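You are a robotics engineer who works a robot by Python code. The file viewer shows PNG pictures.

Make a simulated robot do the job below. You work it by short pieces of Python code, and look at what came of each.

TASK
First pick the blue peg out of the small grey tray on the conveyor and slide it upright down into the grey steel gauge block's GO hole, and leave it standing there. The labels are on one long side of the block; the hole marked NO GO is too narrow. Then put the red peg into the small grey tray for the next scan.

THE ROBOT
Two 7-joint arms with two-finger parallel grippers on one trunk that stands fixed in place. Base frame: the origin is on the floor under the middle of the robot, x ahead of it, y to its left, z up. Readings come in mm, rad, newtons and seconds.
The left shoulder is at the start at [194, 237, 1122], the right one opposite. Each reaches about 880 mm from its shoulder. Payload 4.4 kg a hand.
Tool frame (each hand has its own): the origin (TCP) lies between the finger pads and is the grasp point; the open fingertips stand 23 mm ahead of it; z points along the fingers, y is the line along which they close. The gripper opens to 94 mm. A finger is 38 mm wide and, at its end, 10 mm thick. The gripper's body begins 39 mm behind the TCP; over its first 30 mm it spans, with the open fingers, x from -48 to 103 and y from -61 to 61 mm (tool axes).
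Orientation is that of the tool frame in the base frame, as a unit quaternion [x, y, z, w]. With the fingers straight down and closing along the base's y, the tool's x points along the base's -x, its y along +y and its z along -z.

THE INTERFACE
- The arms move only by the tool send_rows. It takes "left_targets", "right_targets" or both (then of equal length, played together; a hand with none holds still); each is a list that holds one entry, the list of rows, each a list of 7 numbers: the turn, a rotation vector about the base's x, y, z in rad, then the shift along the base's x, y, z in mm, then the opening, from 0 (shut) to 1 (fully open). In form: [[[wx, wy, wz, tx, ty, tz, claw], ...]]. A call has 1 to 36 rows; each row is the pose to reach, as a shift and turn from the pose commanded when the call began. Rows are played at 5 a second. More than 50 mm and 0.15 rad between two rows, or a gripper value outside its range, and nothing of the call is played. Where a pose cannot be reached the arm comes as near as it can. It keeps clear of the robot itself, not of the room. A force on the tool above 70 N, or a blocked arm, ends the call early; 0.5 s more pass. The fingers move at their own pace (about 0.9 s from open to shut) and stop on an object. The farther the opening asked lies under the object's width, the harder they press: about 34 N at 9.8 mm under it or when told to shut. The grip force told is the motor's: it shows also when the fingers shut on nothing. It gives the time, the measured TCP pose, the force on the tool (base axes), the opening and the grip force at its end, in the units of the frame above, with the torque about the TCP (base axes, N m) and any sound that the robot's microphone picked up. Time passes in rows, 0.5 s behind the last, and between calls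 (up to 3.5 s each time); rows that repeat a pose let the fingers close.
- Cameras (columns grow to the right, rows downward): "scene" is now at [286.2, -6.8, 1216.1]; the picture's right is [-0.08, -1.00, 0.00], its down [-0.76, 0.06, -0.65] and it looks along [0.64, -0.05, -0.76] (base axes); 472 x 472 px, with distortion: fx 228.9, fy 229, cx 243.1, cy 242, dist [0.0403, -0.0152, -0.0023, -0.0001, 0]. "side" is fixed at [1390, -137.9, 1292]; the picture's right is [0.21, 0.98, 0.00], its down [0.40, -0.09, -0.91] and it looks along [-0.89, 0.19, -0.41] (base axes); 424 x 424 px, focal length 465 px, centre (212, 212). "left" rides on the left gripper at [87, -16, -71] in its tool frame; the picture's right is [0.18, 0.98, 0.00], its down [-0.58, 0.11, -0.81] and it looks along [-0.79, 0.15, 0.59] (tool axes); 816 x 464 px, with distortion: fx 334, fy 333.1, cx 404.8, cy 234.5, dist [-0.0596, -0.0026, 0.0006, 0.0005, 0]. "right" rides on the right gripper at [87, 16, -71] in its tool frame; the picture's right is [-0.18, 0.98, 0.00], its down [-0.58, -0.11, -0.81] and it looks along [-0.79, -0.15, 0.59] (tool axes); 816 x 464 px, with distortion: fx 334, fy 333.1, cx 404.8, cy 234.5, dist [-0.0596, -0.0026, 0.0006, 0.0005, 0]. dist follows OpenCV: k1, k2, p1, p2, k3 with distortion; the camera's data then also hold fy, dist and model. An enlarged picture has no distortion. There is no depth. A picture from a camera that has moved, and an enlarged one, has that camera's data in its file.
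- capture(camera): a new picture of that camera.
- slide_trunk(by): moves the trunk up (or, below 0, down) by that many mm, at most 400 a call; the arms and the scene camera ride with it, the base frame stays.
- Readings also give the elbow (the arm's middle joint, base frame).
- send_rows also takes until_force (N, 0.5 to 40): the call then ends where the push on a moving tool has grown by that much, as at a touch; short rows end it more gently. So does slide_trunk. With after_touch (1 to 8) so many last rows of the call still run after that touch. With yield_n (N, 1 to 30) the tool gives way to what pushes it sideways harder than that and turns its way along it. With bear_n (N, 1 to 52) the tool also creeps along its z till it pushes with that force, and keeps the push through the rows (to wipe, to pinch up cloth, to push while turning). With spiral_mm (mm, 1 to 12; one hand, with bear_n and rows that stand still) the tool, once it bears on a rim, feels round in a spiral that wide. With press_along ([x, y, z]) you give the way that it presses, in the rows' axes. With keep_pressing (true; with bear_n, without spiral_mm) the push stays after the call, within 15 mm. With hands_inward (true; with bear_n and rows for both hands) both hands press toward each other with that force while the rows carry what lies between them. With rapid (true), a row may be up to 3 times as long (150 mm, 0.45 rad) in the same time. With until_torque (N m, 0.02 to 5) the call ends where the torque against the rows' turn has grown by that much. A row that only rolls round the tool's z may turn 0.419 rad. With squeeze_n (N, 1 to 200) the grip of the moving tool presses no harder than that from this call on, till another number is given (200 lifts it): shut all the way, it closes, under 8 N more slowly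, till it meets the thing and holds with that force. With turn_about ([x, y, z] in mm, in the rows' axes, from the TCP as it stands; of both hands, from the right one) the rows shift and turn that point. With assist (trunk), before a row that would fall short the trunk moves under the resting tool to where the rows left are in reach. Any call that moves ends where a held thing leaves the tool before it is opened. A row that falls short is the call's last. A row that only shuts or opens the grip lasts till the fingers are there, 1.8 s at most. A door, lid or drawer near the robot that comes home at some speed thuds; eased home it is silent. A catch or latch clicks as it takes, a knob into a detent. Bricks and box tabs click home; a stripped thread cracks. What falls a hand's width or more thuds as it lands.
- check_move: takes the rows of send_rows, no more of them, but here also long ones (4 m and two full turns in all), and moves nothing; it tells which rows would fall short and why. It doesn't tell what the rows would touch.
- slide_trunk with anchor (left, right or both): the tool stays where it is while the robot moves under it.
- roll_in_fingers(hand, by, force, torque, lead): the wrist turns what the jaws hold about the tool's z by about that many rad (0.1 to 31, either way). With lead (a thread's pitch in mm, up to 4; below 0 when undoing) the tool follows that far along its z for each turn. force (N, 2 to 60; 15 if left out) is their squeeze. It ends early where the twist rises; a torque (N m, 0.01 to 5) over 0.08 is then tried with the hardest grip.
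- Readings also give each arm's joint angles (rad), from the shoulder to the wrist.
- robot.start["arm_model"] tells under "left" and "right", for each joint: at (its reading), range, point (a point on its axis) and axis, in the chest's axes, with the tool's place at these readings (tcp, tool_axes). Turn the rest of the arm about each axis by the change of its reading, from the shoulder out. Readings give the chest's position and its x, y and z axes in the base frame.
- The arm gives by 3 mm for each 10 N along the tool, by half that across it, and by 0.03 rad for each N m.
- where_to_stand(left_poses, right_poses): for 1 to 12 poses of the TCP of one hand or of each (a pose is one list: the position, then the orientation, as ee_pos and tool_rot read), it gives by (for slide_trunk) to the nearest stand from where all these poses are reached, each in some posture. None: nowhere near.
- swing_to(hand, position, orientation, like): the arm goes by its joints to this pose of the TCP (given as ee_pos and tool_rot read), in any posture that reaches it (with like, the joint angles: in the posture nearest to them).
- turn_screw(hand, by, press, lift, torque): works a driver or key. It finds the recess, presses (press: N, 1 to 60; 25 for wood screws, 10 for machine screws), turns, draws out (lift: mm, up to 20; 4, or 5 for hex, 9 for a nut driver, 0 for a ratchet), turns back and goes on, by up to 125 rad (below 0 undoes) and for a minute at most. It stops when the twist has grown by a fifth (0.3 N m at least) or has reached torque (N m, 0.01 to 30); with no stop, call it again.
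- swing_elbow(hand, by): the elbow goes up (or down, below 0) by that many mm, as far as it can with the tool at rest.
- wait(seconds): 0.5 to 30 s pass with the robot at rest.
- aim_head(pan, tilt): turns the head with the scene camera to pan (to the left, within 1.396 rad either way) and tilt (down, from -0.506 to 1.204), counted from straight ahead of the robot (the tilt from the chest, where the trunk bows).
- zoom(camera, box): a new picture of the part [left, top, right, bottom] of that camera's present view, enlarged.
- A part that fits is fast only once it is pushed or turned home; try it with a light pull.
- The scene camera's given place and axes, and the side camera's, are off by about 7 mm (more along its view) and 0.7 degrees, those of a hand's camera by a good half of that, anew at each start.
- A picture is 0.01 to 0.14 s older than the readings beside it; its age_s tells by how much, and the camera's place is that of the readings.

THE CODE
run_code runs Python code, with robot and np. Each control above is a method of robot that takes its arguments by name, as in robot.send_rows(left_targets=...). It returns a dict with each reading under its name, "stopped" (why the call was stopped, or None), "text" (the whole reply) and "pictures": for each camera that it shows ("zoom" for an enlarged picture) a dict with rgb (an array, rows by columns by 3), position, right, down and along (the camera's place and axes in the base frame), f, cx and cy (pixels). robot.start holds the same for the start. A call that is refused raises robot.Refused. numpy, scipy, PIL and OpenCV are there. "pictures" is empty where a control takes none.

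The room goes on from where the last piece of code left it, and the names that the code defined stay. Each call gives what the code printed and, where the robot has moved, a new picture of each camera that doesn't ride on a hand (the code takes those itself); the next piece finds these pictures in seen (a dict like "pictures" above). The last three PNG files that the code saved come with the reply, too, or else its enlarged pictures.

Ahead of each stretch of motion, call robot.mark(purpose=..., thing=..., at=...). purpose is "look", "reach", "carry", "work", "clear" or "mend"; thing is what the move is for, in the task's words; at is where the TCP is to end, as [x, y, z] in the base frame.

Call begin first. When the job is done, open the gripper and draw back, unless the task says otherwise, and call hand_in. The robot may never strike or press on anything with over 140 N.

Request:
begin()

```text
The code runs in /workdir/runs/start0.
clock: 0.0
left_ee_pos: [565.5, 214.4, 1176.6]
left_tool_rot: [0.0, 1.0, -0.001, -0.001]
left_force: [-0.5, -0.2, -0.1]
left_torque: [-0.01, 0.02, 0.01]
left_width: 94.1
left_finger_force: 0.0
left_joint angles: [1.831, 1.295, -0.675, 2.047, 1.957, -2.011, 1.295]
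left_elbow: [452.9, 502.0, 1179.1]
right_ee_pos: [584.0, -235.7, 1081.8]
right_tool_rot: [0.0, 1.0, 0.0, 0.0]
right_force: [-0.2, 0.0, 0.1]
right_torque: [0.0, -0.03, 0.02]
right_width: 94.0
right_finger_force: 0.1
right_joint angles: [1.484, 1.229, -0.504, 2.103, 1.723, -2.011, 1.213]
right_elbow: [445.9, -514.4, 1092.9]
trunk travel left (down, up): [-125.0, 263.0]
chest position: [146.0, -0.4, 1117.2]
chest axes: [[0.8958, -0.0002, -0.4445], [0.0002, 1.0, 0.0], [0.4445, -0.0001, 0.8958]]
head pan, tilt: [-0.082, 0.867]
at 0 s; pictures: scene, side
```

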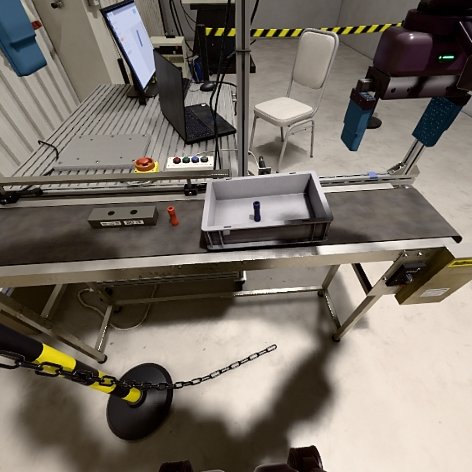

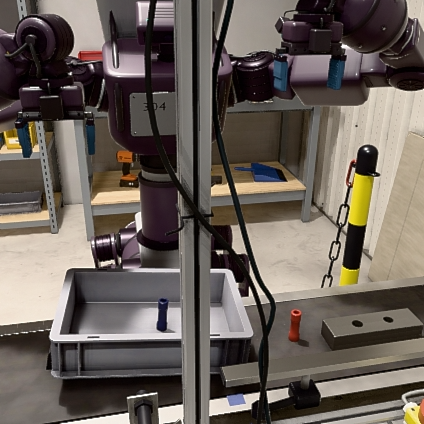

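```python
from PIL import Image
print(robot.start.keys())
for k,v in robot.start['pictures'].items():
    print(k,{a:b for a,b in v.items() if a!='rgb'})
print(robot.start['arm_model'])
Z={}
Z['s1']=robot.zoom(camera='scene',box=[80,170,190,260])
Z['s2']=robot.zoom(camera='scene',box=[195,150,345,270])
Z['d1']=robot.zoom(camera='side',box=[280,280,424,380])
for k in Z:
    print(k,{a:(b if a!='rgb' else b.shape) for a,b in Z[k]['pictures']['zoom'].items()})
```

```text
dict_keys(['stopped', 'text', 'clock', 'left_ee_pos', 'left_tool_rot', 'left_force', 'left_torque', 'left_width', 'left_finger_force', 'left_joint angles', 'left_elbow', 'right_ee_pos', 'right_tool_rot', 'right_force', 'right_torque', 'right_width', 'right_finger_force', 'right_joint angles', 'right_elbow', 'trunk travel left (down, up)', 'chest position', 'chest axes', 'head pan, tilt', 'pictures', 'arm_model'])
scene {'position': array([ 286.2,   -6.8, 1216.1]), 'right': array([-0.0817, -0.9967,  0.    ]), 'down': array([-0.7604,  0.0623, -0.6465]), 'along': array([ 0.6443, -0.0528, -0.763 ]), 'f': 228.9, 'cx': 243.1, 'cy': 242.0, 'fy': 229.0, 'dist': array([ 0.0403, -0.0152, -0.0023, -0.0001,  0.    ]), 'model': 'radial', 'age_s': 0.08}
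right {'position': array([ 497.2, -219.3, 1151.2]), 'right': array([ 1.835e-01,  9.830e-01, -5.000e-04]), 'down': array([ 0.5812, -0.1081,  0.8065]), 'along': array([ 0.7928, -0.1483, -0.5913]), 'f': 334.0, 'cx': 404.8, 'cy': 234.5, 'fy': 333.1, 'dist': array([-0.0596, -0.0026,  0.0006,  0.0005,  0.    ]), 'model': 'radial', 'age_s': 0.1}
left {'position': array([ 477.9,  196.5, 1247.3]), 'right': array([-1.828e-01,  9.831e-01, -3.000e-04]), 'down': array([0.5803, 0.1082, 0.8072]), 'along': array([ 0.7937,  0.1474, -0.5903]), 'f': 334.0, 'cx': 404.8, 'cy': 234.5, 'fy': 333.1, 'dist': array([-0.0596, -0.0026,  0.0006,  0.0005,  0.    ]), 'model': 'radial', 'age_s': 0.073}
side {'position': array([1390. , -137.9, 1292. ]), 'right': array([0.2092, 0.9779, 0.    ]), 'down': array([ 0.3985, -0.0853, -0.9132]), 'along': array([-0.893 ,  0.191 , -0.4075]), 'f': 465.3, 'cx': 212.0, 'cy': 212.0, 'age_s': 0.096}
{'left': {'at': [1.8305, 1.29521, -0.67562, 2.04745, 1.95686, -2.0101, 1.29591], 'range': [[-1.15192, 2.96706], [-0.40143, 2.56563], [-2.56563, 2.56563], [0.03491, 2.51327], [-2.86234, 2.86234], [-2.00713, 2.00713], [-3.00197, 3.00197]], 'point': [[20.0, 170.8, 0.0], [41.1, 236.7, 26.2], [100.2, 322.0, 69.1], [247.8, 502.6, 192.8], [270.5, 419.1, 268.6], [277.8, 214.4, 383.8], [302.3, 214.4, 334.5]], 'axis': [[0.0, -0.9553, -0.2955], [-0.2568, -0.2856, 0.9233], [-0.5261, -0.7601, -0.3814], [0.7932, -0.2769, -0.5424], [-0.0311, 0.8711, -0.4901], [-0.8621, -0.2715, -0.4279], [-0.4446, 0.0, 0.8957]], 'slides': [False, False, False, False, False, False, False], 'tcp': [349.8, 214.4, 238.7], 'tool_axes': [[-0.8957, 0.0, -0.4446], [0.0, 1.0, 0.0], [0.4446, 0.0, -0.8957]]}, 'right': {'at': [1.48405, 1.22836, -0.5044, 2.1033, 1.72281, -2.0101, 1.2137], 'range': [[-1.15192, 2.96706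], [-0.40143, 2.56563], [-2.56563, 2.56563], [0.03491, 2.51327], [-2.86234, 2.86234], [-2.00713, 2.00713], [-3.00197, 3.00197]], 'point': [[20.0, -170.8, 0.0], [41.8, -238.9, 19.1], [108.8, -326.5, 40.1], [279.8, -514.4, 111.8], [314.0, -433.5, 186.1], [336.2, -234.2, 308.7], [360.7, -234.2, 259.4]], 'axis': [[0.0, -0.9553, 0.2955], [-0.0866, -0.2944, -0.9518], [0.5968, -0.7803, 0.1871], [-0.6565, -0.3408, 0.673], [0.0945, 0.8479, 0.5216], [0.8392, -0.3497, 0.4165], [0.4446, 0.0, -0.8957]], 'slides': [False, False, False, False, False, False, False], 'tcp': [408.2, -234.2, 163.6], 'tool_axes': [[-0.8957, 0.0002, -0.4446], [0.0002, 1.0, 0.0001], [0.4446, 0.0, -0.8957]]}}
s1 {'position': array([ 286.2,   -6.8, 1216.1]), 'right': array([-0.0817, -0.9967,  0.    ]), 'down': array([-0.7604,  0.0623, -0.6465]), 'along': array([ 0.6443, -0.0528, -0.763 ]), 'f': 1002.6, 'cx': 702.7, 'cy': 352.7, 'age_s': 0.08, 'rgb': (472, 472, 3)}
s2 {'position': array([ 286.2,   -6.8, 1216.1]), 'right': array([-0.0817, -0.9967,  0.    ]), 'down': array([-0.7604,  0.0623, -0.6465]), 'along': array([ 0.6443, -0.0528, -0.763 ]), 'f': 724.4, 'cx': 151.7, 'cy': 335.8, 'age_s': 0.08, 'rgb': (472, 472, 3)}
d1 {'position': array([1390. , -137.9, 1292. ]), 'right': array([0.2092, 0.9779, 0.    ]), 'down': array([ 0.3985, -0.0853, -0.9132]), 'along': array([-0.893 ,  0.191 , -0.4075]), 'f': 1370.1, 'cx': -200.2, 'cy': -135.4, 'age_s': 0.096, 'rgb': (424, 424, 3)}
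at 0 s; pictures: 002_zoom.png, 003_zoom.png, 004_zoom.png
```

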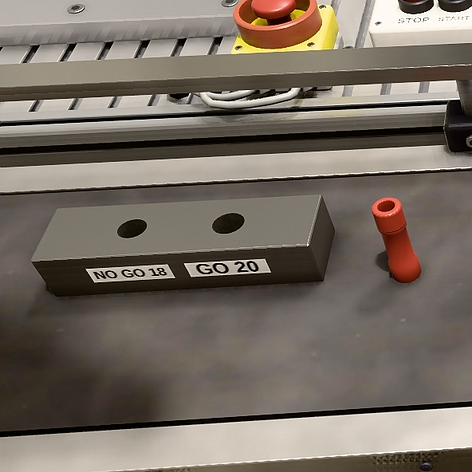

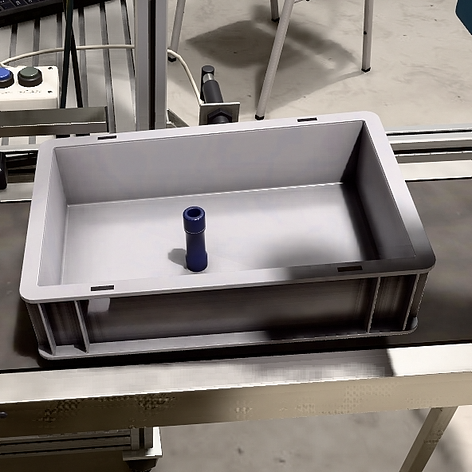

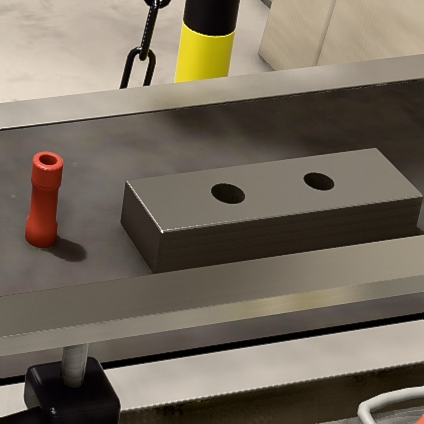

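```python
def zm(cam,box):
    return robot.zoom(camera=cam,box=box)['pictures']['zoom']
A={}
A['s_blue']=zm('scene',[237,192,277,232])
A['d_blue']=zm('side',[132,285,192,345])
A['s_red']=zm('scene',[150,195,190,235])
A['d_red']=zm('side',[265,295,325,355])
A['s_blk']=zm('scene',[85,180,160,255])
A['d_blk']=zm('side',[315,275,424,384])
def mont(keys,name,src=A,size=560):
    ims=[Image.fromarray(src[k]['rgb']) for k in keys]
    W=sum(i.width for i in ims);H=max(i.height for i in ims)
    m=Image.new('RGB',(W,H));x=0
    for i in ims: m.paste(i,(x,0));x+=i.width
    m.save(name)
mont(['s_blue','d_blue'],'a.png');mont(['s_red','d_red'],'b.png');mont(['s_blk','d_blk'],'c.png')
for k in A: print(k,A[k]['f'],A[k]['cx'],A[k]['cy'],A[k]['rgb'].shape)
```

```text
s_blue 2701.4 72.0 588.2 (472, 472, 3)
d_blue 3288.2 565.3 -515.9 (424, 424, 3)
s_red 2712.5 1097.4 553.0 (472, 472, 3)
d_red 3288.2 -374.5 -586.5 (424, 424, 3)
s_blk 1452.8 991.2 389.2 (472, 472, 3)
d_blk 1810.0 -400.7 -245.1 (424, 424, 3)
at 0 s; pictures: a.png, b.png, c.png
```

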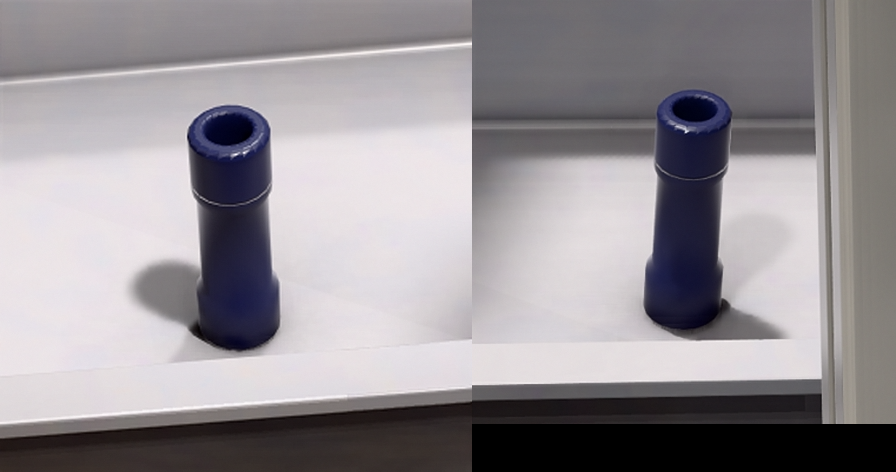

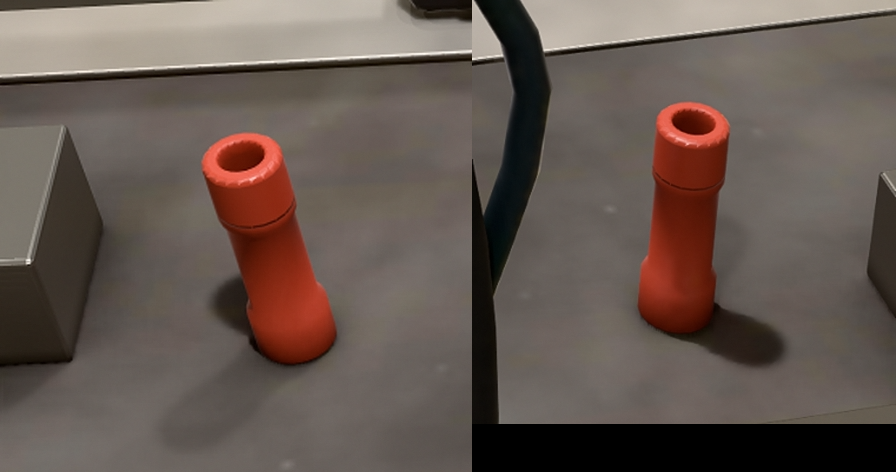

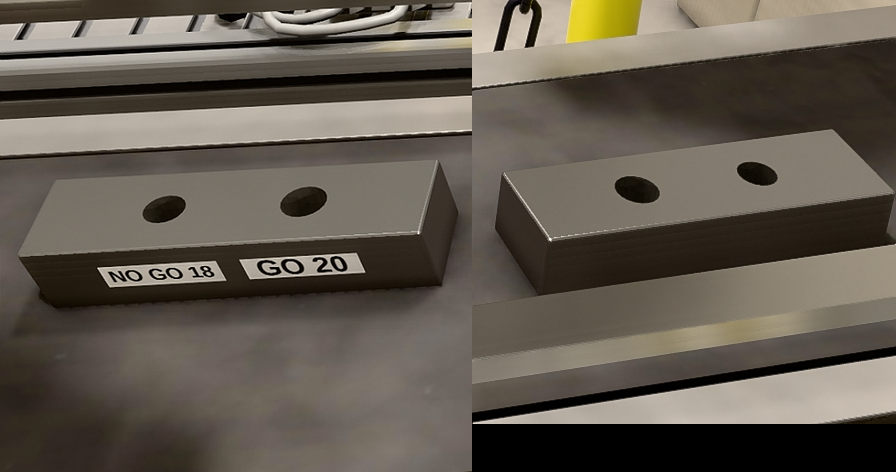

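```python
import cv2
def ray(p,u,v):
    if 'dist' in p and p.get('dist') is not None:
        K=np.array([[p['f'],0,p['cx']],[0,p.get('fy',p['f']),p['cy']],[0,0,1]])
        x,y=cv2.undistortPoints(np.array([[[u,v]]],float),K,np.array(p['dist']))[0,0]
    else:
        x=(u-p['cx'])/p['f'];y=(v-p['cy'])/p['f']
    d=p['along']+x*p['right']+y*p['down']
    return np.array(p['position'],float),d/np.linalg.norm(d)
def tri(*rs):
    M=np.zeros((3,3));b=np.zeros(3)
    for o,d in rs:
        P=np.eye(3)-np.outer(d,d);M+=P;b+=P@o
    X=np.linalg.solve(M,b)
    return X.round(1),[round(float(np.linalg.norm(np.cross(X-o,d))),1) for o,d in rs]
def onz(r,z):
    o,d=r;return (o+d*(z-o[2])/d[2]).round(1)
def proj(p,X):
    v=np.array(X,float)-p['position']
    x=v@p['right']/(v@p['along']);y=v@p['down']/(v@p['along'])
    if 'dist' in p:
        k1,k2,p1,p2,k3=p['dist'];r2=x*x+y*y;s=1+k1*r2+k2*r2*r2+k3*r2**3
        x,y=x*s+2*p1*x*y+p2*(r2+2*x*x),y*s+p1*(r2+2*y*y)+2*p2*x*y
    return np.array([p['cx']+p['f']*x,p['cy']+p.get('fy',p['f'])*y])
def T(a,ua,b,ub): return tri(ray(A[a],*ua),ray(A[b],ub[0]-472,ub[1]))
print('blue top',T('s_blue',(229,129),'d_blue',(695,108)))
print('blue bot',T('s_blue',(239,322),'d_blue',(682,306)))
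print('red top',T('s_red',(241,157),'d_red',(693,121)))
print('red bot',T('s_red',(294,335),'d_red',(676,311)))
print('GO',T('s_blk',(303.5,201.5),'d_blk',(637,189.5)))
print('NOGO',T('s_blk',(164,209),'d_blk',(757,173.5)))
print('near right',T('s_blk',(420,233),'d_blk',(504,173)))
print('far right',T('s_blk',(439,160),'d_blk',(552,240)))
print('near left',T('s_blk',(19,256),'d_blk',(833,129)))
print('far left',T('s_blk',(56,180),'d_blk',(893,193)))
print('near right bottom',T('s_blk',(441,286),'d_blk',(496,226)))
A['s_tray']=Z['s2']['pictures']['zoom']
A['d_tray']=zm('side',[40,220,260,424])
mont(['s_tray','d_tray'],'a.png')
print(A['d_tray']['f'])
L=robot.capture(camera='left')['pictures']['left'];R_=robot.capture(camera='right')['pictures']['right']
Image.fromarray(L['rgb']).save('b.png');Image.fromarray(R_['rgb']).save('c.png')
```

```text
blue top (array([732.6, -79. , 836.8]), [1.7, 1.7])
blue bot (array([732.2, -84.2, 779.2]), [2.1, 2.1])
red top (array([767. , 147.1, 803.6]), [1.9, 1.9])
red bot (array([767.5, 147.5, 745.8]), [2.6, 2.6])
GO (array([788.3, 255.5, 778. ]), [2.3, 2.3])
NOGO (array([788.5, 315.7, 777.7]), [2.4, 2.4])
near right (array([764.4, 201.3, 777.6]), [1.9, 1.9])
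far right (array([812.9, 201.4, 777.5]), [1.5, 1.5])
near left (array([764.3, 370.2, 777. ]), [2.0, 2.0])
far left (array([812.7, 369.8, 776.7]), [2.9, 2.9])
near right bottom (array([763.1, 201.1, 746.3]), [1.8, 1.8])
896.8
at 0 s; pictures: a.png, b.png, c.png
```

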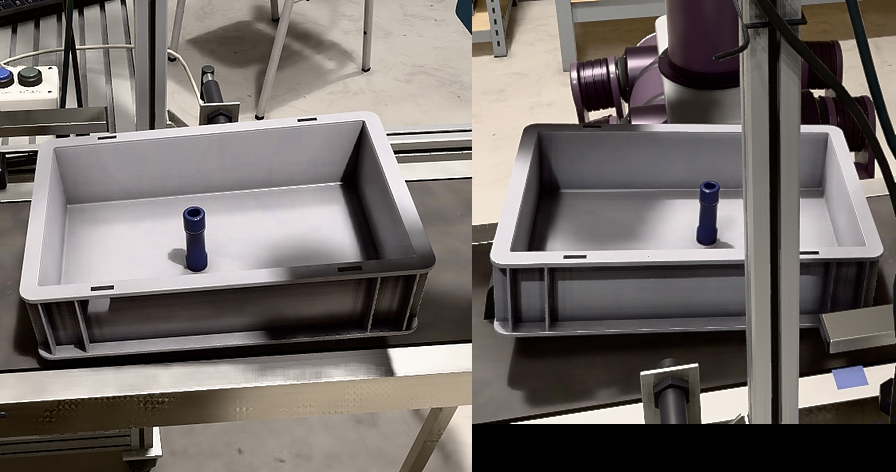

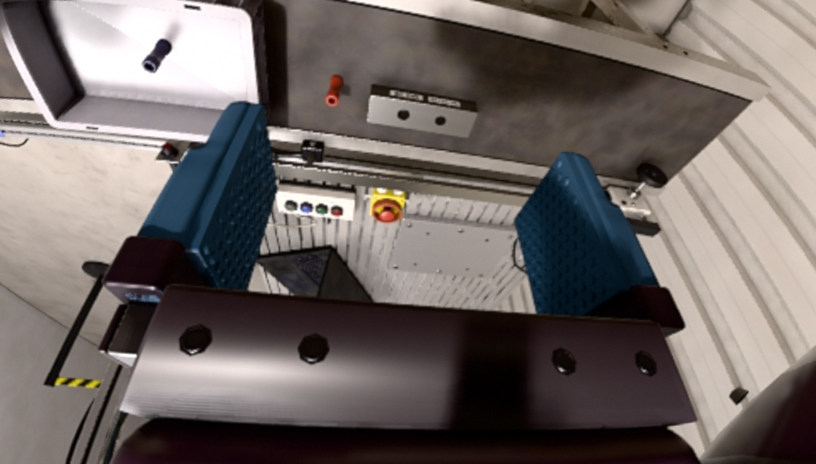

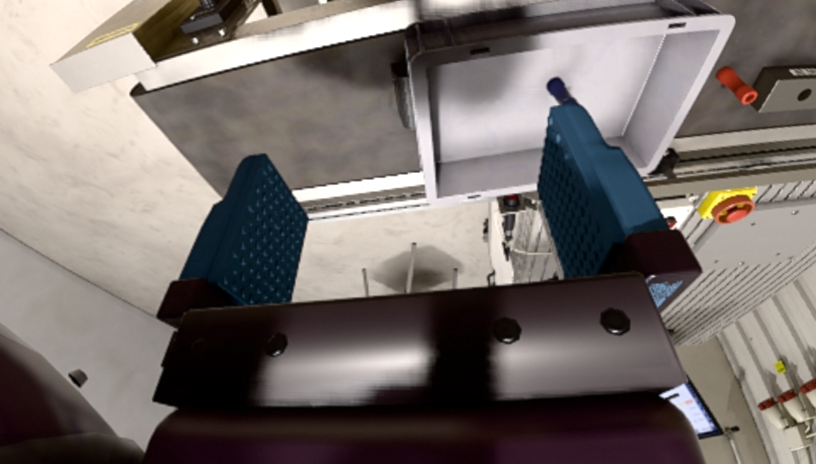

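```python
print('in near left',T('s_tray',(38,286),'d_tray',(868,247)))
print('in far left',T('s_tray',(54,148),'d_tray',(868,247)))
print('in near left',T('s_tray',(38,286),'d_tray',(829,136)))
print('in near right',T('s_tray',(416,257),'d_tray',(537,132)))
print('in far right',T('s_tray',(364,119),'d_tray',(510,251)))
print('floor far left',onz(ray(A['s_tray'],68,205),765),'far right',onz(ray(A['s_tray'],343,183),790))
A['r_end']=zm('right',[350,0,510,160])
A['d_end']=zm('side',[20,300,120,400])
A['s_end']=zm('scene',[290,190,360,260])
A['l_blue']=zm('left',[0,0,280,160])
A['l_blk']=zm('left',[310,50,490,160])
A['r_tray']=zm('right',[380,0,780,230])
mont(['r_end','d_end','s_end'],'a.png');mont(['l_blue','l_blk'],'b.png');mont(['r_tray'],'c.png')
```

```text
in near left (array([742.8,  59.5, 754.4]), [2.4, 2.4])
in far left (array([835.6,  34.4, 832. ]), [1.1, 1.1])
in near left (array([665.4,  44.4, 831.3]), [2.0, 2.0])
in near right (array([ 646.9, -227.4,  858.3]), [1.7, 1.7])
in far right (array([ 818.5, -237.1,  859.2]), [2.1, 2.1])
floor far left [838.4  28.9 765. ] far right [ 818.7 -230.6  790. ]
at 0 s; pictures: a.png, b.png, c.png
```

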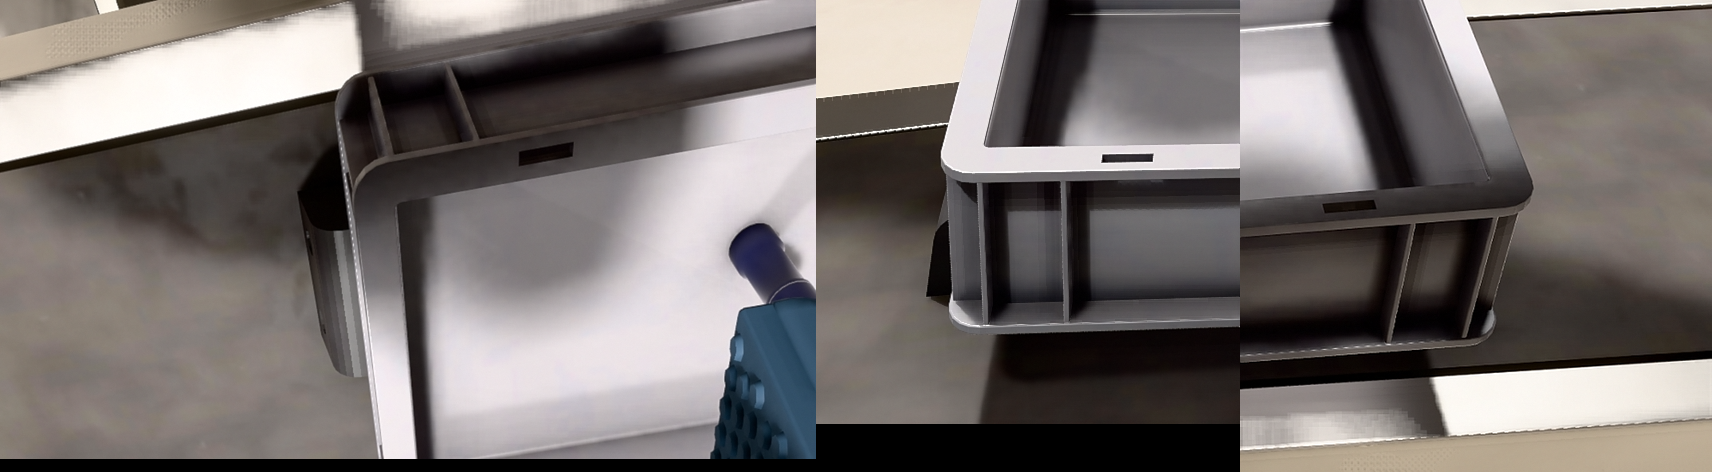

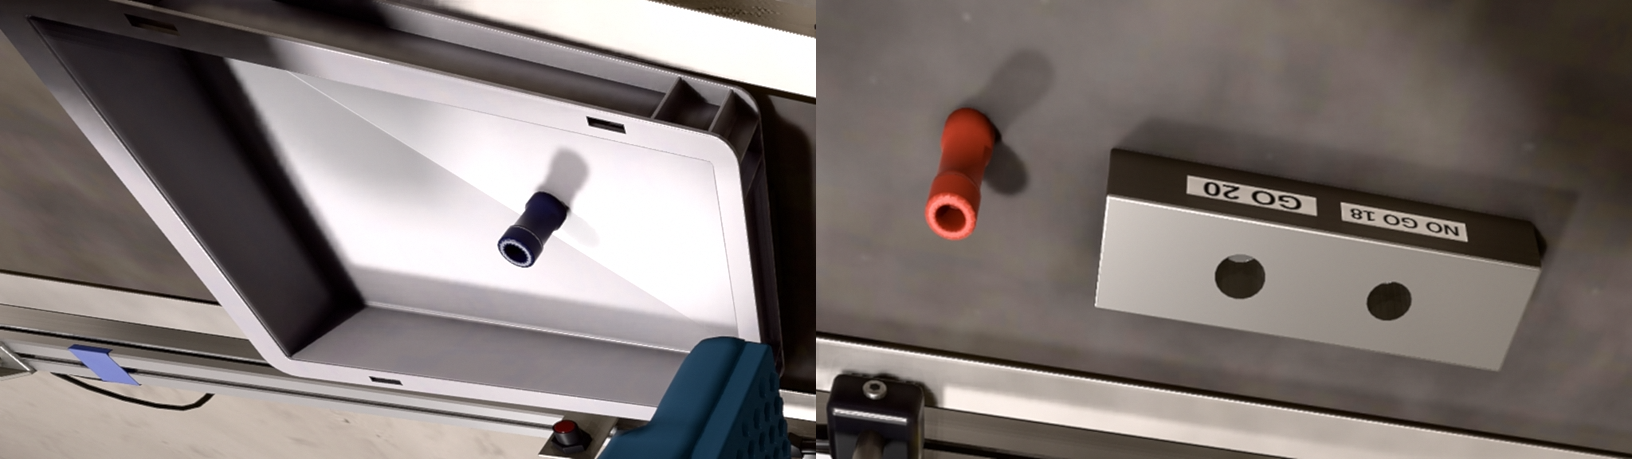

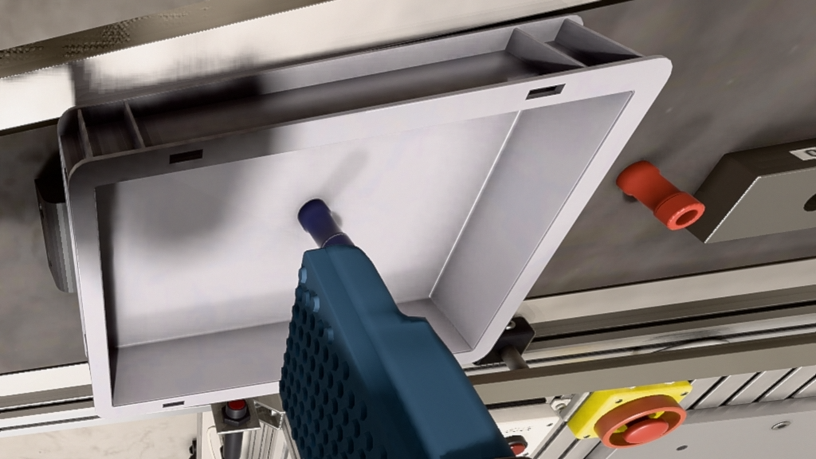

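```python
A['s_post']=zm('scene',[170,90,290,210])
A['d_post']=zm('side',[110,250,330,424])
mont(['s_post','d_post'],'a.png')
A['l_blue2']=zm('left',[90,17,226,94])
A['l_red2']=zm('left',[300,55,436,132])
mont(['l_blue2','l_red2'],'b.png')
A['l_blk2']=zm('left',[355,72,491,149])
A['r_red2']=zm('right',[680,45,816,122])
mont(['l_blk2','r_red2'],'c.png')
```

```text
at 0 s; pictures: a.png, b.png, c.png
```

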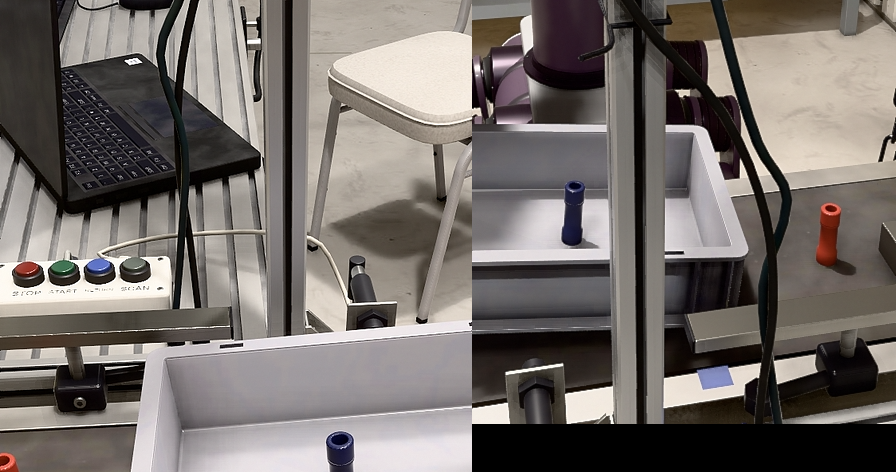

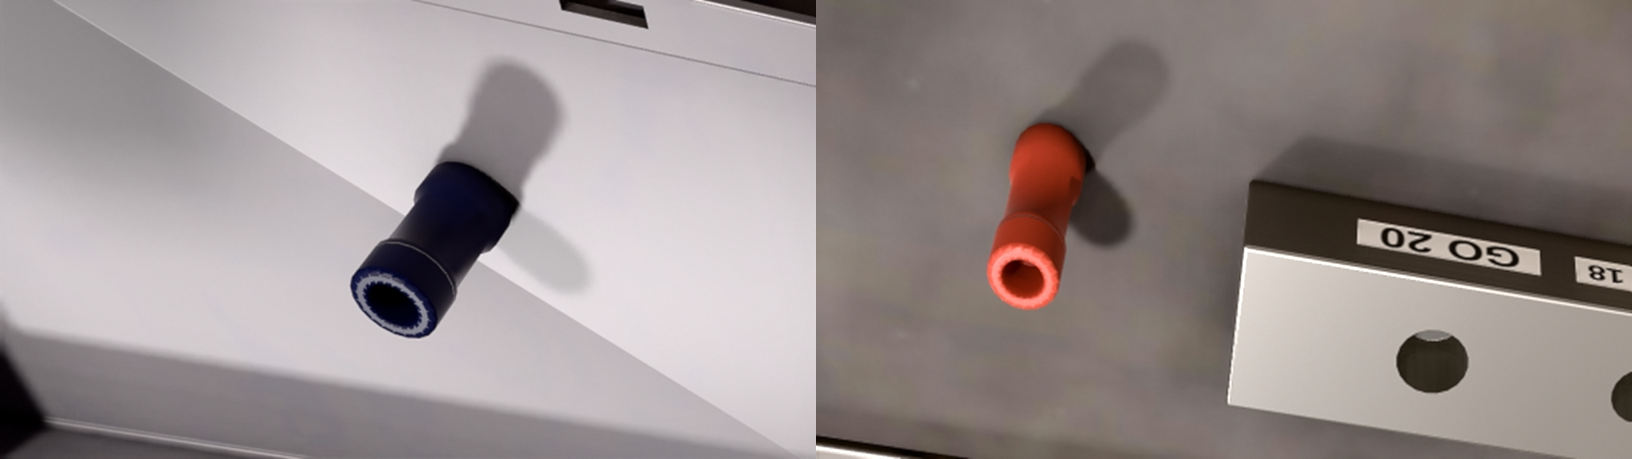

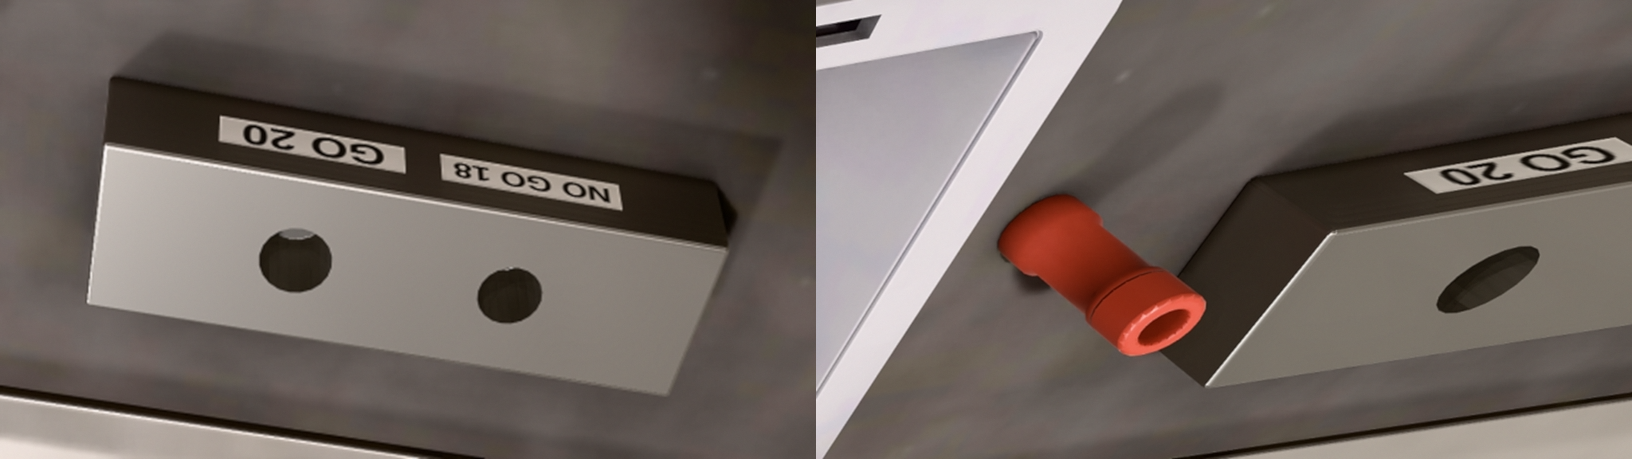

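```python
from scipy.optimize import least_squares
from scipy.spatial.transform import Rotation as Rot
CAM={k:{'s':'scene','d':'side','l':'left','r':'right'}[k[0]] for k in A}
OBS=[]
def ob(pt,key,u,v,s=1.5): OBS.append((pt,key,u,v,s))
for pt,l in {
'BT':[('s_blue',229,129),('d_blue',223,108),('l_blue2',392,301)],
'RT':[('s_red',241,157),('d_red',221,121),('l_red2',207,275.5),('r_red2',348,324)],
'GO':[('s_blk',303.5,201.5),('d_blk',165,189.5),('l_blk2',295.5,260.5),('r_red2',672,279.5)],
'NOGO':[('s_blk',164,209),('d_blk',285,173.5),('l_blk2',509.5,295)],
'bNR':[('s_blk',420,233),('d_blk',32,173),('l_blk2',105,145),('r_red2',518,233)],
'bFR':[('s_blk',439,160),('d_blk',80,240),('l_blk2',88,303),('r_red2',391,385)],
'bNL':[('s_blk',19,256),('d_blk',361,129),('l_blk2',727,249)],
'bFL':[('s_blk',56,180),('d_blk',421,193),('l_blk2',668,395)],
'tNL':[('s_tray',38,286),('d_tray',357,136),('r_red2',224,32),('l_blue',714,163)],
'tFL':[('s_tray',54,148),('d_tray',396,247)],
'tNR':[('s_tray',416,257),('d_tray',65,132),('r_end',397,203),('l_blue',38,19)],
'tFR':[('s_tray',364,119),('d_tray',38,251),('l_blue',290,357),('r_tray',112,406)],
}.items():
    for k,u,v in l: ob(pt,k,u,v)
cams=['scene','side','left','right']
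def corr(p,e):
    M=np.array([p['right'],p['down'],p['along']]).T
    U,_,Vt=np.linalg.svd(M);M=U@Vt
    M2=M@Rot.from_rotvec(e[3:]).as_matrix()
    q=dict(p);q['position']=p['position']+M@e[:3];q['right'],q['down'],q['along']=M2.T
    return q
def BA(verbose=True,extra=None):
    names=sorted({o[0] for o in OBS})
    X0=[tri(*[ray(A[o[1]],o[2],o[3]) for o in OBS if o[0]==n])[0] for n in names]
    sig={'scene':[4,4,6,.007,.007,.007],'side':[4,4,6,.007,.007,.007],'left':[2.5,2.5,3,.004,.004,.004],'right':[2.5,2.5,3,.004,.004,.004]}
    def un(x): return {c:x[6*i:6*i+6] for i,c in enumerate(cams)},{n:x[24+3*i:27+3*i] for i,n in enumerate(names)}
    def f(x):
        E,P=un(x);r=[]
        C={k:corr(A[k],E[CAM[k]]) for k in {o[1] for o in OBS}}
        for n,k,u,v,s in OBS: r+=list((proj(C[k],P[n])-[u,v])/s)
        for c in cams: r+=list(E[c]/np.array(sig[c]))
        if extra: r+=list(extra(E,P))
        return np.array(r)
    s=least_squares(f,np.r_[np.zeros(24),np.ravel(X0)],x_scale='jac',loss='soft_l1')
    E,P=un(s.x);cov=np.linalg.inv(s.jac.T@s.jac);sd=np.sqrt(np.diag(cov))
    if verbose:
        for c in cams: print(c,E[c][:3].round(1),np.degrees(E[c][3:]).round(2))
        for i,n in enumerate(names): print(n,P[n].round(1),sd[24+3*i:27+3*i].round(1))
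        r=s.fun[:2*len(OBS)].reshape(-1,2)
        print('rms',np.sqrt((r**2).mean()).round(2),[(o[0],o[1],rr.round(1).tolist()) for o,rr in zip(OBS,r) if np.abs(rr).max()>1.8])
    return E,P
E,P=BA()
tc=np.array([P[k] for k in ['tNL','tFL','tNR','tFR']]);c=tc.mean(0)
n=np.linalg.svd(tc-c)[2][2];n*=np.sign(n[2]);ly=(tc[0]+tc[1]-tc[2]-tc[3]);ly/=np.linalg.norm(ly)
print('tray',c,n,ly)
print('post',T('s_post',(286,100),'d_post',(637,100)),'rail end',T('s_post',(230,307),'d_post',(690,322)))
```

```text
scene [ 4.4  0.  -4.8] [ 0.05 -0.14 -0.05]
side [-1.6 -1.8  1.7] [ 0.28  0.   -0.54]
left [ 2.1 -0.4  5.3] [ 0.13  0.09 -0.13]
right [-0.2  0.5 -0. ] [-0.09 -0.14  0.12]
BT [729.2 -80.1 841.2] [2.8 2.3 3.3]
GO [784.1 254.3 784.6] [3.1 3.2 3.7]
NOGO [783.9 314.4 784.4] [3.1 3.5 3.8]
RT [763.2 146.  809.2] [2.9 2.7 3.5]
bFL [808.  368.6 783.8] [3.3 3.8 3.9]
bFR [808.5 200.4 783.6] [3.1 3.  3.7]
bNL [759.4 368.4 784. ] [3.1 3.8 4. ]
bNR [760.4 200.1 784.1] [3.  3.  3.7]
tFL [832.2  33.5 837. ] [3.3 2.6 3.4]
tFR [ 815.9 -237.7  862.4] [3.2 2.5 3.3]
tNL [661.1  43.1 836.5] [2.6 2.4 3.2]
tNR [ 646.1 -228.1  860.4] [2.7 2.4 3.4]
rms 0.42 []
tray [738.85603931 -97.2970761  849.07936828] [-0.00179479  0.09060107  0.99588565] [ 0.05731856  0.99425937 -0.09034865]
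post (array([865.7, -50.6, 991.9]), [2.9, 2.9]) rail end (array([904.7, -15.8, 827.5]), [2.5, 2.5])
at 0 s; pictures: none, as the robot has not moved
```

```python
def frame(zv,yv):
    z=np.array(zv,float);z/=np.linalg.norm(z);y=np.array(yv,float);y-=z*(y@z);y/=np.linalg.norm(y)
    return Rot.from_matrix(np.array([np.cross(y,z),y,z]).T)
cmd={'p':np.array(robot.start['left_ee_pos'],float),'R':Rot.from_quat(robot.start['left_tool_rot']),'g':1.0}
def mj(t): return t*t*(3-2*t)
def bez(ctrl,t):
    c=[np.array(x,float) for x in ctrl]
    while len(c)>1: c=[(1-t)*a+t*b for a,b in zip(c,c[1:])]
    return c[0]
def plan(ctrl,R1=None,g1=None,n=10,rw=(0,1),gw=(0,1),ease=mj):
    pts=np.array([bez([cmd['p']]+list(ctrl),t) for t in np.linspace(0,1,400)])
    s=np.r_[0,np.cumsum(np.linalg.norm(np.diff(pts,axis=0),axis=1))];s=s/max(s[-1],1e-9)
    R1=cmd['R'] if R1 is None else R1;g1=cmd['g'] if g1 is None else g1
    w=(R1*cmd['R'].inv()).as_rotvec();rows=[]
    for i in range(1,n+1):
        t=i/n;u=ease(t);p=np.array([np.interp(u,s,pts[:,k]) for k in range(3)])
        a=mj(np.clip((t-rw[0])/(rw[1]-rw[0]),0,1));b=np.clip((t-gw[0])/(gw[1]-gw[0]),0,1)
        rows.append([*map(float,w*a),*map(float,p-cmd['p']),float(cmd['g']+(g1-cmd['g'])*b)])
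    return rows
def show(r):
    print({k:r[k] for k in ['stopped','clock','left_ee_pos','left_tool_rot','left_force','left_torque','left_width','left_finger_force','left_joint angles','left_elbow'] if k in r})
def go(rows,**kw):
    r=robot.send_rows(left_targets=[rows],**kw);l=np.array(rows[-1])
    if r['stopped'] is None and 'bear_n' not in kw:
        cmd['p']=cmd['p']+l[3:6];cmd['R']=Rot.from_rotvec(l[:3])*cmd['R']
    else:
        cmd['p']=np.array(r['left_ee_pos'],float);cmd['R']=Rot.from_quat(r['left_tool_rot']);print(r['text'])
    cmd['g']=l[6];show(r);return r
nT=n.copy();Rg=frame(-nT,ly);Rv=frame([0,0,-1],[0,1,0])
pre=P['BT']+nT*70
rows=plan([pre+nT*130+[-20,40,0],pre],Rg,0.55,n=15,rw=(0,0.85),gw=(0.2,0.8))
print(np.linalg.norm(np.diff(np.array(rows)[:,3:6],axis=0),axis=1).round())
print(robot.check_move(left_targets=[rows])['text'])
print(robot.where_to_stand(left_poses=[[*P['BT'],*Rg.as_quat()],[784,254,815,*Rv.as_quat()],[784,254,900,*Rv.as_quat()],[763,146,809,*Rv.as_quat()]])['text'])
```

```text
[16. 24. 31. 36. 40. 42. 43. 42. 40. 36. 31. 24. 15.  6.]
every row is in reach
by: -100.0
at 0 s; pictures: scene, side
```

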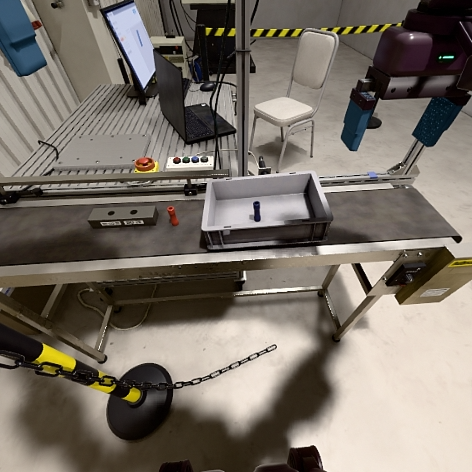

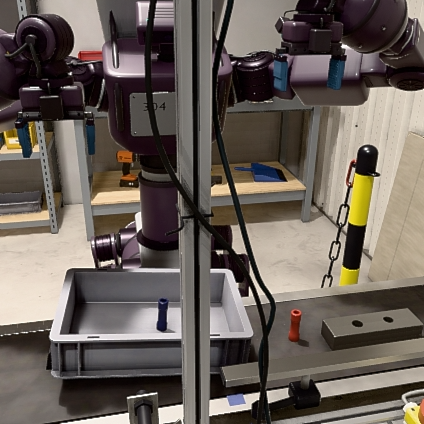

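```python
def absrow(p,R,g=0.5): return [*map(float,(R*cmd['R'].inv()).as_rotvec()),*map(float,np.array(p)-cmd['p']),g]
seq=[(pre,Rg),(P['BT']-nT*5,Rg),(pre+[0,0,30],Rg),([784,254,900],Rv),([784,254,810],Rv),([784,254,870],Rv),([763,146,870],Rv),([763,146,803],Rv),([763,146,930],Rv),(pre+[0,0,20],Rg),(P['BT']-nT*5,Rg)]
print(robot.check_move(left_targets=[[absrow(p,R) for p,R in seq]])['text'])
for p,R in seq:
    print(np.round(p),robot.where_to_stand(left_poses=[[*map(float,p),*R.as_quat()]])['text'])
```

```text
every row is in reach
[729. -74. 911.] by: -100.0
[729. -81. 836.] by: -100.0
[729. -74. 941.] by: -100.0
[784 254 900] by: -100.0
[784 254 810] by: -100.0
[784 254 870] by: -100.0
[763 146 870] by: 0.0
[763 146 803] by: -100.0
[763 146 930] by: 0.0
[729. -74. 931.] by: -100.0
[729. -81. 836.] by: -100.0
at 0 s; pictures: scene, side
```

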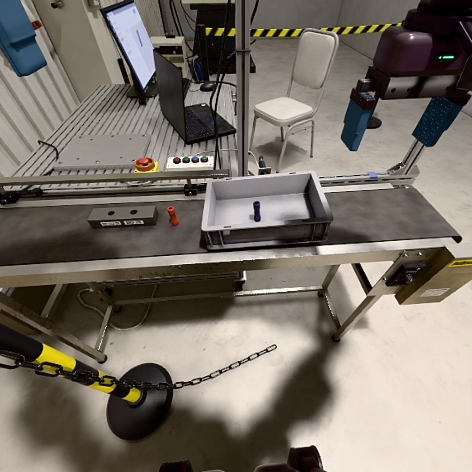

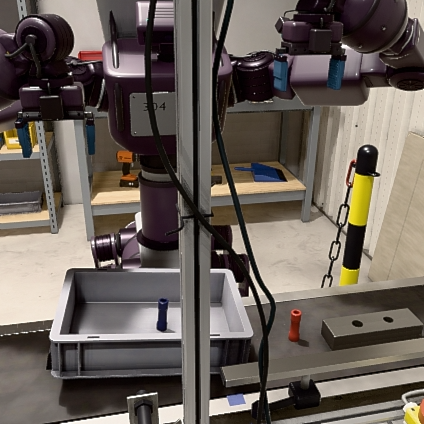

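```python
robot.mark(purpose='reach',thing='blue peg',at=[float(x) for x in P['BT'].round(1)])
r=go(rows)
L=robot.capture(camera='left')['pictures']['left'];Image.fromarray(L['rgb']).save('a.png')
print(cmd['p'],proj(corr(L,E['left']),P['BT']))
```

```text
{'stopped': None, 'clock': 3.5, 'left_ee_pos': [729.4, -73.7, 909.1], 'left_tool_rot': [0.028, 0.999, -0.044, 0.003], 'left_force': [0.9, -0.8, 0.9], 'left_torque': [0.03, 0.0, -0.01], 'left_width': 51.9, 'left_finger_force': 0.1, 'left_joint angles': [1.857, 0.506, -1.239, 1.293, 1.473, -1.482, 1.121], 'left_elbow': [566.5, 249.4, 1077.7]}
[729.12163727 -73.77034223 910.95083344] [399.70721505 101.04250046]
at 3 s; pictures: scene, side, a.png
```

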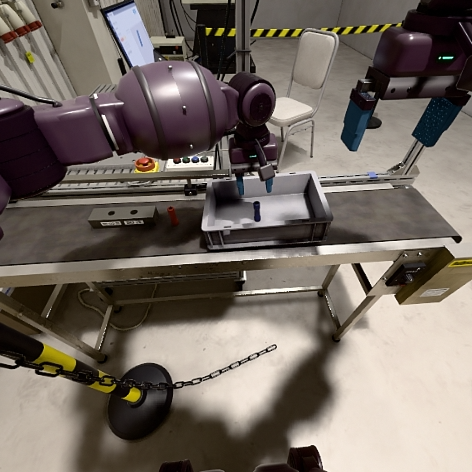

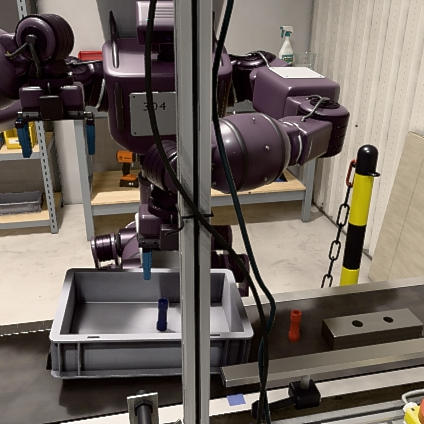

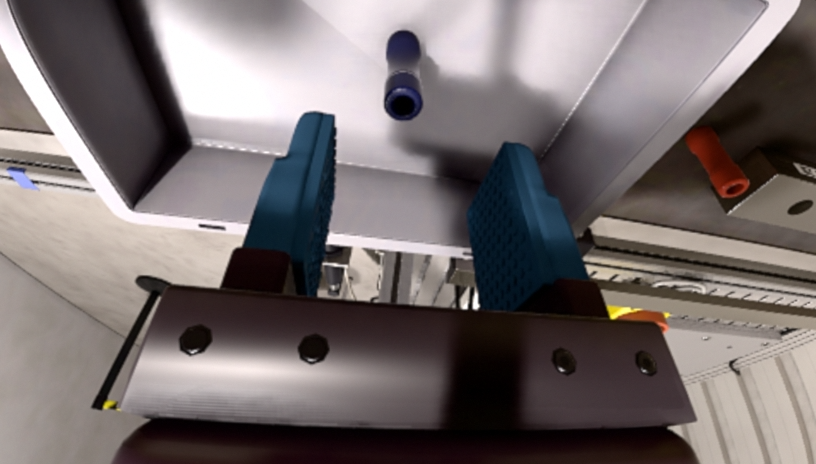

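```python
def add(k,cam,box):
    A[k]=zm(cam,box);CAM[k]=cam;return A[k]
r1=r
add('l2_blue','left',[315,20,505,128])
add('l2_red','left',[636,115,816,235])
mont(['l2_blue','l2_red'],'a.png')
add('l2_fr','left',[90,120,260,240]);add('l2_fing','left',[270,90,590,272])
mont(['l2_fr','l2_fing'],'b.png')
add('s2_f','scene',[225,155,295,225]);add('d2_f','side',[110,230,220,340])
mont(['s2_f','d2_f'],'c.png')
for k in ['l2_blue','l2_red','l2_fr','s2_f','d2_f']: print(k,A[k]['rgb'].shape,A[k]['position'],A[k]['along'])
```

```text
l2_blue (459, 816, 3) [641.4 -79.1 981.4] [ 0.802   0.0524 -0.5951]
l2_red (459, 816, 3) [641.4 -79.1 981.4] [ 0.802   0.0524 -0.5951]
l2_fr (459, 816, 3) [641.4 -79.1 981.4] [ 0.802   0.0524 -0.5951]
s2_f (472, 472, 3) [ 285.8   -6.9 1216.7] [ 0.6442 -0.0526 -0.763 ]
d2_f (424, 424, 3) [1390.  -137.9 1292. ] [-0.893   0.191  -0.4075]
at 3 s; pictures: a.png, b.png, c.png
```

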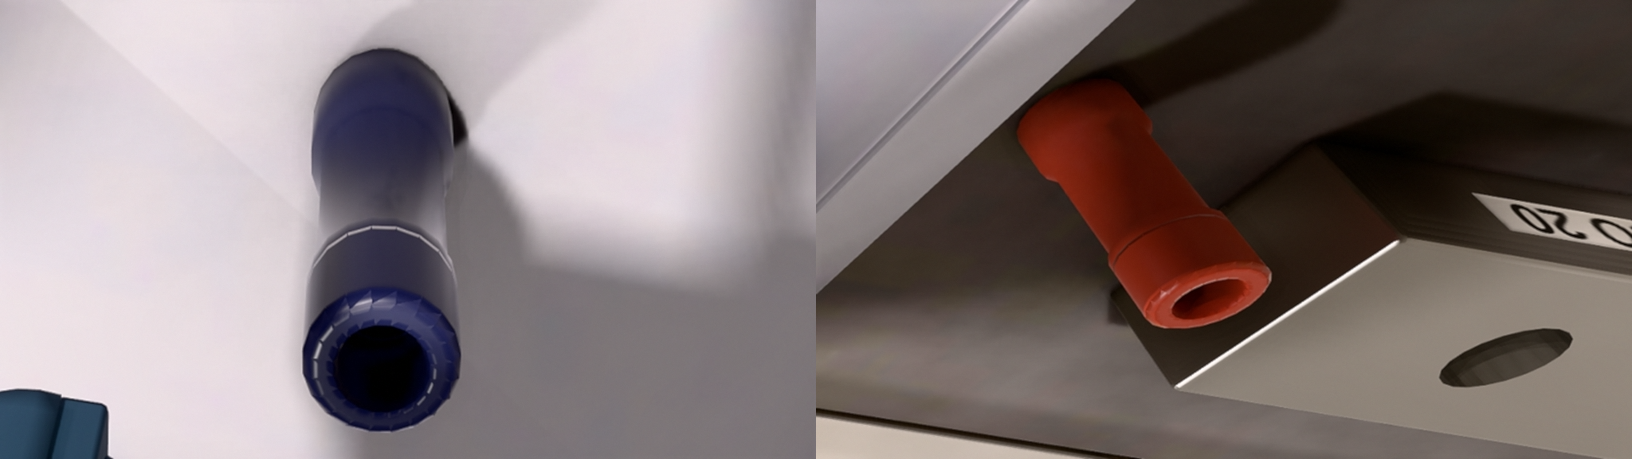

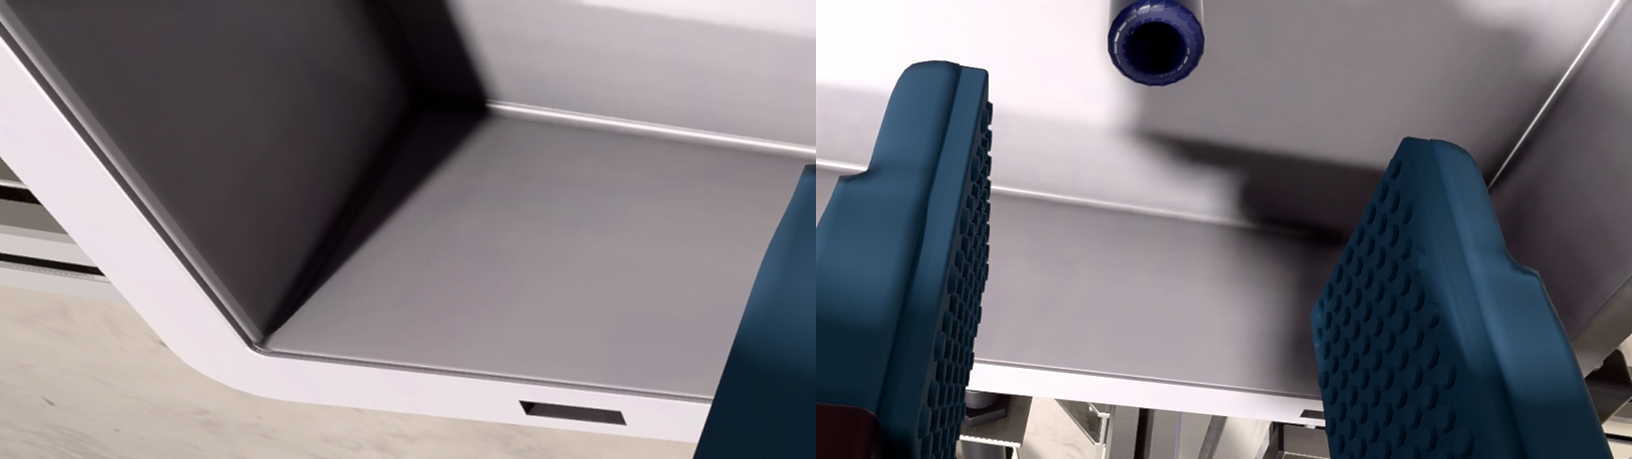

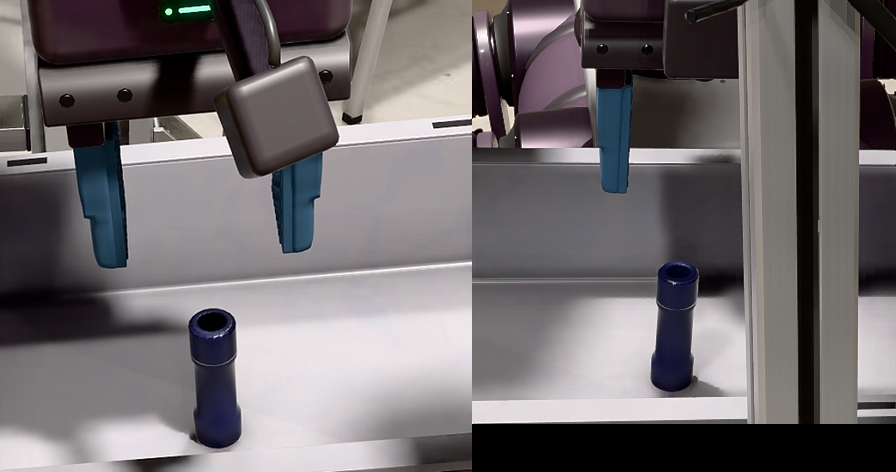

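```python
ob('BT','l2_blue',382,366,2);ob('RT','l2_red',1208-816,297,2);ob('GO','l2_red',1506-816,358,2);ob('bNR','l2_red',1401-816,240,2);ob('bFR','l2_red',1175-816,388,2);ob('tFR','l2_fr',262,349,3)
ob('BT','s2_f',212,321);ob('BT','d2_f',678-472,271)
ob('BB','s_blue',239,322,3);ob('BB','d_blue',210,306,3);ob('BB','l2_blue',381,117,4)
E,P=BA()
def pose(r): return np.array(r['left_ee_pos'],float),Rot.from_quat(r['left_tool_rot'])
def intool(X,r): p,R=pose(r);return R.inv().apply(np.array(X)-p).round(1)
print('BT tool',intool(P['BT'],r1),'BB',intool(P['BB'],r1),np.linalg.norm(P['BT']-P['BB']))
def ontoolz(pic,e,u,v,r,z,ax=2):
    o,d=ray(corr(pic,e),u,v);p,R=pose(r);o=R.inv().apply(o-p);d=R.inv().apply(d)
    return (o+d*(z-o[ax])/d[ax]).round(1)
for u,v in [(988-816,69),(1405-816,138),(1313-816,312)]:
    print(ontoolz(A['l2_fing'],E['left'],u,v,r1,23),ontoolz(A['l2_fing'],np.zeros(6),u,v,r1,23))
for u,v in [(127,266),(283,252)]: print('scene',ontoolz(A['s2_f'],E['scene'],u,v,r1,23))
print('side',ontoolz(A['d2_f'],E['side'],627-472,192,r1,23))
```

```text
scene [ 4.9 -0.6 -4.6] [ 0.06 -0.29 -0.08]
side [-0.7 -1.3  3.6] [ 0.35 -0.04 -0.78]
left [ 0.7 -1.2  4.6] [-0.02  0.33 -0.1 ]
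right [0.3 1.  0.2] [-0.08  0.01  0.12]
BB [729.2 -83.9 784.5] [2.7 2.  2.8]
BT [729.8 -79.  842. ] [2.6 1.9 2.6]
GO [783.  255.  786.4] [2.8 2.2 2.6]
NOGO [782.8 314.9 786.4] [2.9 2.2 2.7]
RT [762.6 146.8 810.6] [2.7 2.  2.5]
bFL [806.7 369.1 785.9] [2.9 2.2 2.7]
bFR [807.7 201.3 785.2] [2.8 2.1 2.6]
bNL [758.2 368.7 786.1] [2.9 2.2 2.8]
bNR [759.6 200.9 785.7] [2.7 2.1 2.6]
tFL [832.   34.7 838. ] [3.  2.2 2.7]
tFR [ 816.8 -235.9  862.4] [2.8 2.  2.5]
tNL [660.9  44.  837.7] [2.5 2.  2.5]
tNR [ 647.  -226.9  860.2] [2.6 1.9 2.9]
rms 0.47 []
BT tool [-0.1  0.7 67.4] BB [  0.7   0.8 125. ] 57.657082685017784
[ 20.2 -24.8  23. ] [ 20.4 -27.   23. ]
[20.1 31.6 23. ] [20.1 31.6 23. ]
[-17.6  31.8  23. ] [-19.1  31.6  23. ]
scene [18.6 29.3 23. ]
scene [ 18.3 -24.8  23. ]
side [ -8.3 -23.8  23. ]
at 3 s; pictures: none, as the robot has not moved
```

```python
add('s2_ft','scene',[232,168,280,216]);add('d2_ft','side',[120,245,190,315])
add('l2_ftR','left',[255,95,395,174]);add('l2_ftL','left',[420,130,600,232])
def up(k,s=1.7):
    im=Image.fromarray(A[k]['rgb']);return im.resize((int(im.width*s),int(im.height*s)),Image.LANCZOS)
m=Image.new('RGB',(944+848,944));m.paste(up('s2_ft',2),(0,0));m.paste(up('d2_ft',2),(944,0));m.save('a.png')
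mont(['l2_ftR','l2_ftL'],'b.png')
```

```text
at 3 s; pictures: a.png, b.png
```

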